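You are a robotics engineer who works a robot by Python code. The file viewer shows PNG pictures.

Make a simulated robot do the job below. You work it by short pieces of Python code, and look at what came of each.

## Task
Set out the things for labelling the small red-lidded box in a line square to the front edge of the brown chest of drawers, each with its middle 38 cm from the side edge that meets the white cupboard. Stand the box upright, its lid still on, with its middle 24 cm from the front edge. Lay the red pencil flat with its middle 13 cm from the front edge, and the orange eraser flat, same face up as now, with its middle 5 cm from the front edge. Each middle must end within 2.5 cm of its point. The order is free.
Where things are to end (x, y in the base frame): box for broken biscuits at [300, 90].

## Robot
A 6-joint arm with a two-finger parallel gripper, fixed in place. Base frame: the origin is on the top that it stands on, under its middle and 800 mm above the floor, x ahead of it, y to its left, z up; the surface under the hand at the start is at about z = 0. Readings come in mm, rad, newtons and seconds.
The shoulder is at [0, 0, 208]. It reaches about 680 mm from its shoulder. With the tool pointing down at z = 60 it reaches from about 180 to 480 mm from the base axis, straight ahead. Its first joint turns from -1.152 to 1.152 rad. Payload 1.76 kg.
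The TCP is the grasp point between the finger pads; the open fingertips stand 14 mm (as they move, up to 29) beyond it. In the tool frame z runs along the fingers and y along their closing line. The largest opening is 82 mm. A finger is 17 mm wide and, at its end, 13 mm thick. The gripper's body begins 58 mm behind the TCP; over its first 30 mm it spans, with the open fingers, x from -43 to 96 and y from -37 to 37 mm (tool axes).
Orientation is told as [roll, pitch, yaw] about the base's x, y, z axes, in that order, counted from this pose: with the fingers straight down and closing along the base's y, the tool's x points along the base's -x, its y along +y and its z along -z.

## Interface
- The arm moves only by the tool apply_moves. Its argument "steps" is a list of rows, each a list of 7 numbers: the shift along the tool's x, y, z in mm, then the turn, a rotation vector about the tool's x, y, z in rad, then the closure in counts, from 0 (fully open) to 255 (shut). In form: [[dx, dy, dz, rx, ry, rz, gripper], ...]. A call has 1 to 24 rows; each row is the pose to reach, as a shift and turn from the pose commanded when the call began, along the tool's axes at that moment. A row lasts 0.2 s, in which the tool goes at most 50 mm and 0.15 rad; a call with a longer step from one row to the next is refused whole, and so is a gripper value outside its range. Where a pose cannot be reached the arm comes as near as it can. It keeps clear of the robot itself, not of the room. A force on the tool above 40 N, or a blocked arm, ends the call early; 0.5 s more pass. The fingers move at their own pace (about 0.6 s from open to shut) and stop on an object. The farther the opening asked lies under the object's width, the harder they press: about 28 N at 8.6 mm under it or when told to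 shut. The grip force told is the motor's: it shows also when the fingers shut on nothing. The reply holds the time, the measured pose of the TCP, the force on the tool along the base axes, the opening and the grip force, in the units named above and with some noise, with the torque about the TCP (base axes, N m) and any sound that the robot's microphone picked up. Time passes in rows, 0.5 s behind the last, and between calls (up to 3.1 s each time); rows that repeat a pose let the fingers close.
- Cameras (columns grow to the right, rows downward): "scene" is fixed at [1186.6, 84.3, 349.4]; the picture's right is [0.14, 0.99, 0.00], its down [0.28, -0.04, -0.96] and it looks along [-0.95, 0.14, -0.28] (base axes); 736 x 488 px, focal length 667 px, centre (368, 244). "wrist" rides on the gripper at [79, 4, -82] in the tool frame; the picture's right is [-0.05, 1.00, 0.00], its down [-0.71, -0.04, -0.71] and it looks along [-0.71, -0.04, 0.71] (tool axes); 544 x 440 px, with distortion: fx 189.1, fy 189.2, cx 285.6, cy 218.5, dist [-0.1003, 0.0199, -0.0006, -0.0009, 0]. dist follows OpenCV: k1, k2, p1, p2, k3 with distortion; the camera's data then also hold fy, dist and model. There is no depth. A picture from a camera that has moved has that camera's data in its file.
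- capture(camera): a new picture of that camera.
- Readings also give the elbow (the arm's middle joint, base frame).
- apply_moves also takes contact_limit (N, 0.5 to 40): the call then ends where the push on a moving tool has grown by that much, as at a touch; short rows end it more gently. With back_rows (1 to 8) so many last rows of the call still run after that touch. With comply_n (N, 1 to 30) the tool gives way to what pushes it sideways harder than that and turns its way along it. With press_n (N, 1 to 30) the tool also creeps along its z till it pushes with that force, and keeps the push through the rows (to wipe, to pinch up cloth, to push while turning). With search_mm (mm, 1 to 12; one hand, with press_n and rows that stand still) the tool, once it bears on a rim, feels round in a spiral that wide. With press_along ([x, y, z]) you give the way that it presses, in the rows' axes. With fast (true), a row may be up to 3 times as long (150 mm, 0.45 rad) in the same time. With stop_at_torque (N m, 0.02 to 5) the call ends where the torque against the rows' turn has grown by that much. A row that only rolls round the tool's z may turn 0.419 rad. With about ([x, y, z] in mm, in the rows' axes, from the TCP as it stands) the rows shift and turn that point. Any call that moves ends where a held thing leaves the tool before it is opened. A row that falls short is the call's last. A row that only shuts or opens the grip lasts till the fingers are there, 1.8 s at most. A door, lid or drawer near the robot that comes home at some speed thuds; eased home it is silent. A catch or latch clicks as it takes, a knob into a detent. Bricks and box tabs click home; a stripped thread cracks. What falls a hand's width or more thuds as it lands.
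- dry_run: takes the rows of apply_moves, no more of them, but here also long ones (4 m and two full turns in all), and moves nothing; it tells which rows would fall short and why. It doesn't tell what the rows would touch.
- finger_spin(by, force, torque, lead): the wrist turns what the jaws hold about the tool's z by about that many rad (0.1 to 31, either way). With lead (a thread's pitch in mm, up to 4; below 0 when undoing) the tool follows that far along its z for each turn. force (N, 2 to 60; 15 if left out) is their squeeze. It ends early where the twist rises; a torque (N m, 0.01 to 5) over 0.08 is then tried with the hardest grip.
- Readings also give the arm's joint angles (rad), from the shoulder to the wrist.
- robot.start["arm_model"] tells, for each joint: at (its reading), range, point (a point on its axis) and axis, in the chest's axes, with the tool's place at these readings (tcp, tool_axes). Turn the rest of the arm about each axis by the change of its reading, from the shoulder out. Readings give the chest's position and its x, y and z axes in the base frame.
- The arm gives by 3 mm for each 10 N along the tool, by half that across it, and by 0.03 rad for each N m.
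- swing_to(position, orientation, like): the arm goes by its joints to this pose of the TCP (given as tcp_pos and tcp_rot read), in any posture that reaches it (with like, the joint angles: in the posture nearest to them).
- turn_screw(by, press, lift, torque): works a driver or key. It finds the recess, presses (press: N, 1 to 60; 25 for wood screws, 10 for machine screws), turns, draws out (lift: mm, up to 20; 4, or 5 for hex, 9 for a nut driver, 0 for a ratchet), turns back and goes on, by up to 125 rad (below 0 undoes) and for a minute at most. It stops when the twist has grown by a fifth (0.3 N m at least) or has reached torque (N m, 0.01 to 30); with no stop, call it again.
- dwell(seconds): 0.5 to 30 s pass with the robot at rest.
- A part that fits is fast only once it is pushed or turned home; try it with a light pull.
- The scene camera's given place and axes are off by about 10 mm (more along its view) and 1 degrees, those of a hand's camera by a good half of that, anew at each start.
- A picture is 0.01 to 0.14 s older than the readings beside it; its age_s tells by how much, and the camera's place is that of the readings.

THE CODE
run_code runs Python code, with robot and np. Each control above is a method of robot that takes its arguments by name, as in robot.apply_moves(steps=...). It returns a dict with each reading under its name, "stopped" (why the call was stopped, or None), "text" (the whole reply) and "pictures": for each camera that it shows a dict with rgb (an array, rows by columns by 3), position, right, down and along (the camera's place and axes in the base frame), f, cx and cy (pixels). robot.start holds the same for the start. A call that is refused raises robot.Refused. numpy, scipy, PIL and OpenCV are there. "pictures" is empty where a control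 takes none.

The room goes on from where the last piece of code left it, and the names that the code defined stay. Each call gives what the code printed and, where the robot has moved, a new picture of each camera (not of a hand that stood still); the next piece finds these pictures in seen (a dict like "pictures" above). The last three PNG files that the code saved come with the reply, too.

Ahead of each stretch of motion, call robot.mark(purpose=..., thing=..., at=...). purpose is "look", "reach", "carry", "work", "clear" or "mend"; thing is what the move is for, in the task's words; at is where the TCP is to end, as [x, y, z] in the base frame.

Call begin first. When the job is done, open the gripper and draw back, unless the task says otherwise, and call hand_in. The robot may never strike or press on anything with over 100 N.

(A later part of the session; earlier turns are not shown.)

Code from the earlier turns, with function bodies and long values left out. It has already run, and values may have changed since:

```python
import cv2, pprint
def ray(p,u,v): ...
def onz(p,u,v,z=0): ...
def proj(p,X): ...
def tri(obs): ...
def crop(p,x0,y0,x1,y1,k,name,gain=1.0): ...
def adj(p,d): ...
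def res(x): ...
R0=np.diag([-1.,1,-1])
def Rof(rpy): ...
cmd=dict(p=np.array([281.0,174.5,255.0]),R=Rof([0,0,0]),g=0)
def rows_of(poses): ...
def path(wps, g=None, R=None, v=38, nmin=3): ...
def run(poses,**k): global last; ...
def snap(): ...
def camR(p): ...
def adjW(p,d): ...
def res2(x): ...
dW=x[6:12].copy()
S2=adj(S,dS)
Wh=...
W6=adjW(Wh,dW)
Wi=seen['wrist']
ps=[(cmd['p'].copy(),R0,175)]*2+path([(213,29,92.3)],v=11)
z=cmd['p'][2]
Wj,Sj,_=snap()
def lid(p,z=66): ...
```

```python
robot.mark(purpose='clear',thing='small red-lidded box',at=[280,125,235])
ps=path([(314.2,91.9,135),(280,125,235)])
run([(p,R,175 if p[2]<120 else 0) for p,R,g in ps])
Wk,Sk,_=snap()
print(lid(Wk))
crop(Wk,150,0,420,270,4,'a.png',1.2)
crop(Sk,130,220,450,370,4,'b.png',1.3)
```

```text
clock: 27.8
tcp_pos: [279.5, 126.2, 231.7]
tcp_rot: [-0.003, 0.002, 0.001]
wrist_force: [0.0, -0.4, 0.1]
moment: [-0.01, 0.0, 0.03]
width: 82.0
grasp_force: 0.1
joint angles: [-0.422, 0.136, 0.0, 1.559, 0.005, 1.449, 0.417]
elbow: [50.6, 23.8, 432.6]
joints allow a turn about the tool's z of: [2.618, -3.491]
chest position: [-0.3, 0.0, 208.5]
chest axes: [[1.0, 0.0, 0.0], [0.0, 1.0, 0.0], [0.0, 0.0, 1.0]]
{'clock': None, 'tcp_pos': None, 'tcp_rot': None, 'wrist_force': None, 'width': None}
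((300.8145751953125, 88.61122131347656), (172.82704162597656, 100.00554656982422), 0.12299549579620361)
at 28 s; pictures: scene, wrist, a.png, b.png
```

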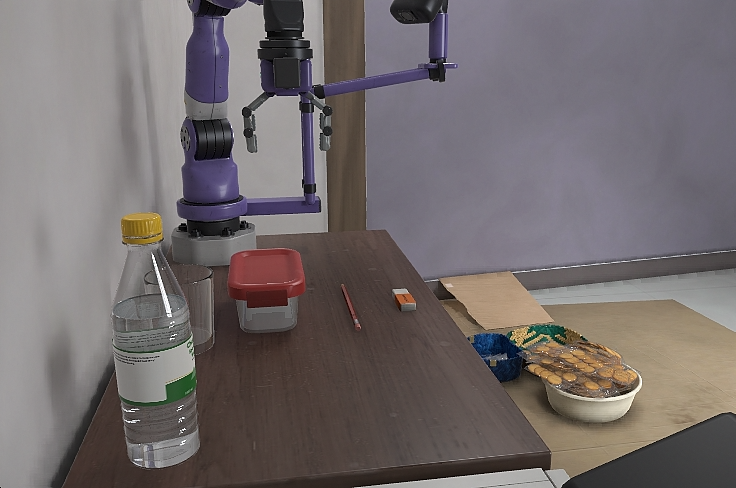

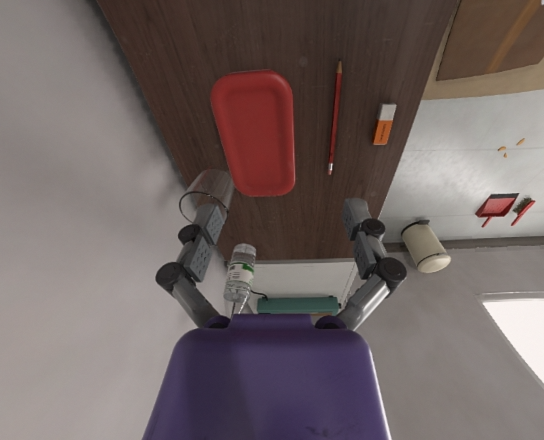

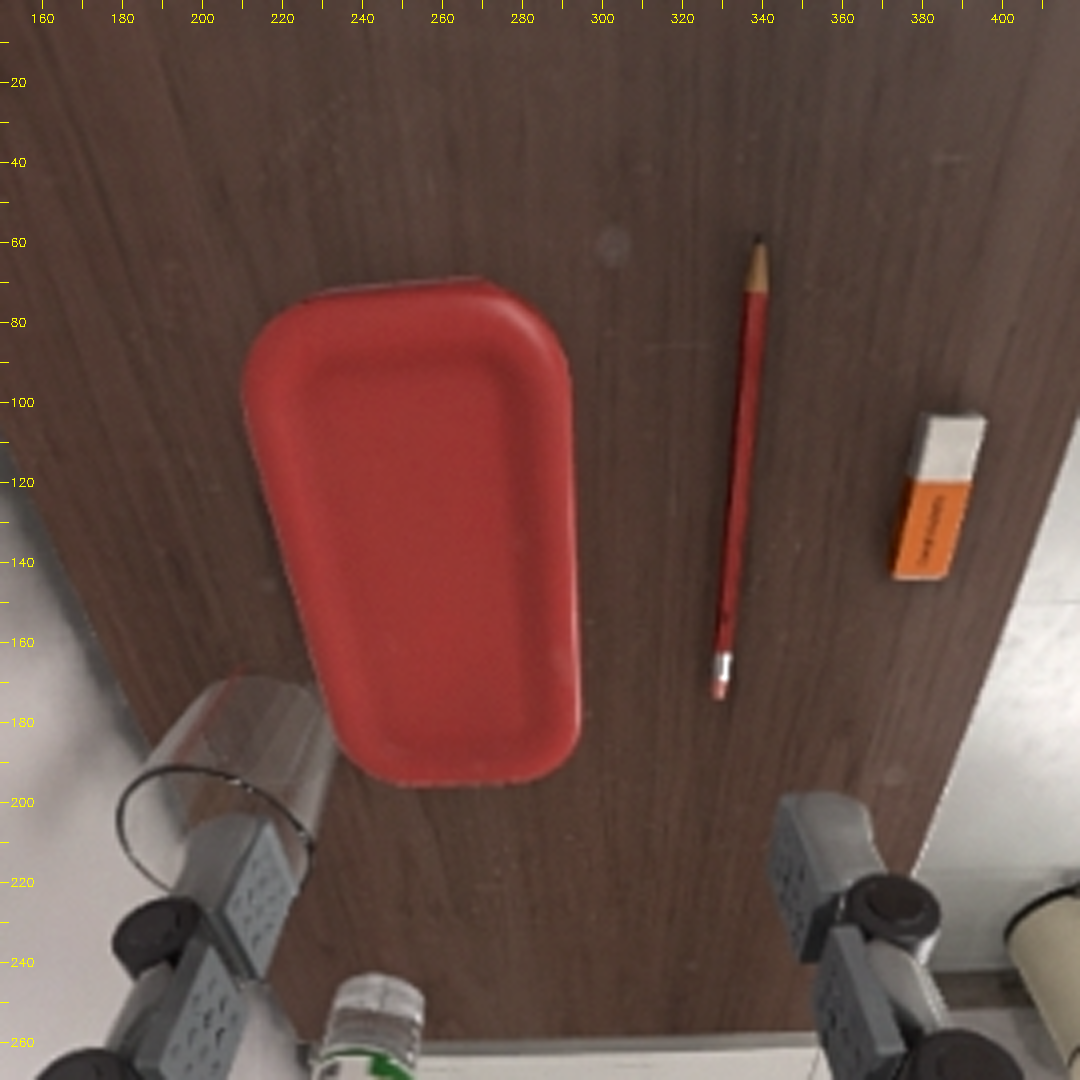

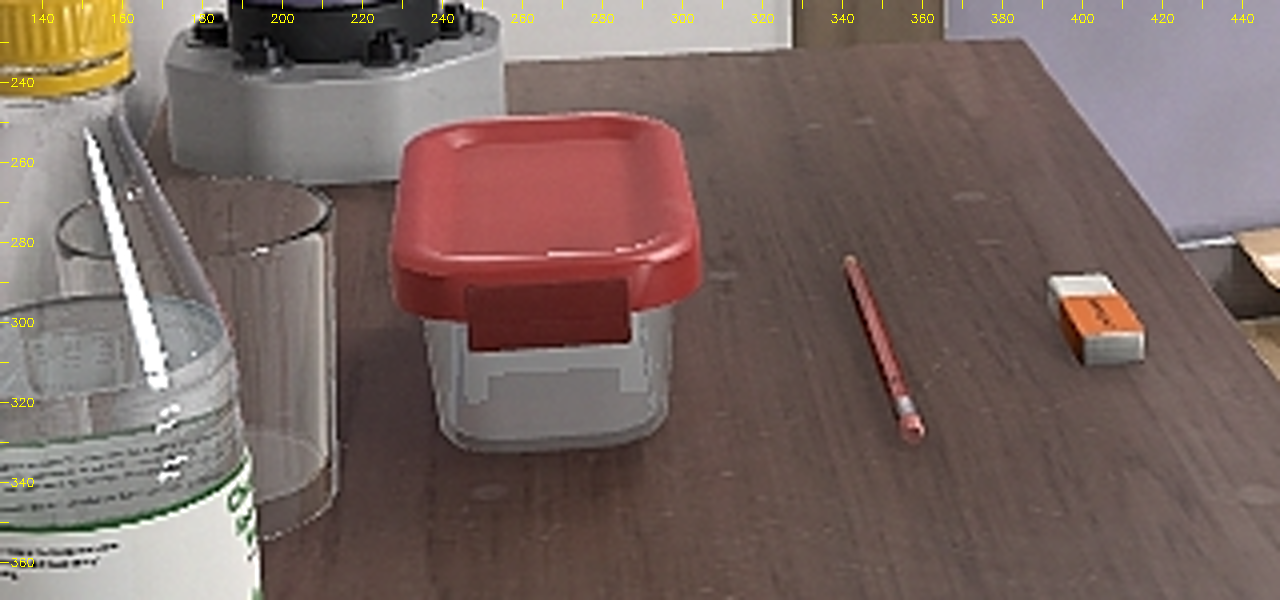

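```python
q=adjW(Wk,dW)
fy=np.mean([onz(q,u,v)[1] for u,v in[(419,104),(403,150),(379,215)]]);sx=np.mean([onz(q,u,v)[0] for u,v in[(260,260),(350,257.5)]])
print(fy,sx)
for n,c in dict(box=np.array(lid(Wk)[0]),pencil=(onz(q,339,58.5,3.7)+onz(q,329,174,3.7))/2,eraser=np.mean([onz(q,u,v,11) for u,v in[(382,103.5),(396,103.5),(373.5,144),(386,144)]],0)).items():
    print(n,c[:2],'from side %.0f from front %.0f'%(sx-c[0],fy-c[1]))
```

```text
331.8629023566773 677.2202250787795
box [300.8  88.6] from side 376 from front 243
pencil [299.7 201.3] from side 378 from front 131
eraser [297.3 279.7] from side 380 from front 52
at 28 s; pictures: none, as the robot has not moved
```

Request:
hand_in()

```text
Handed in.
```

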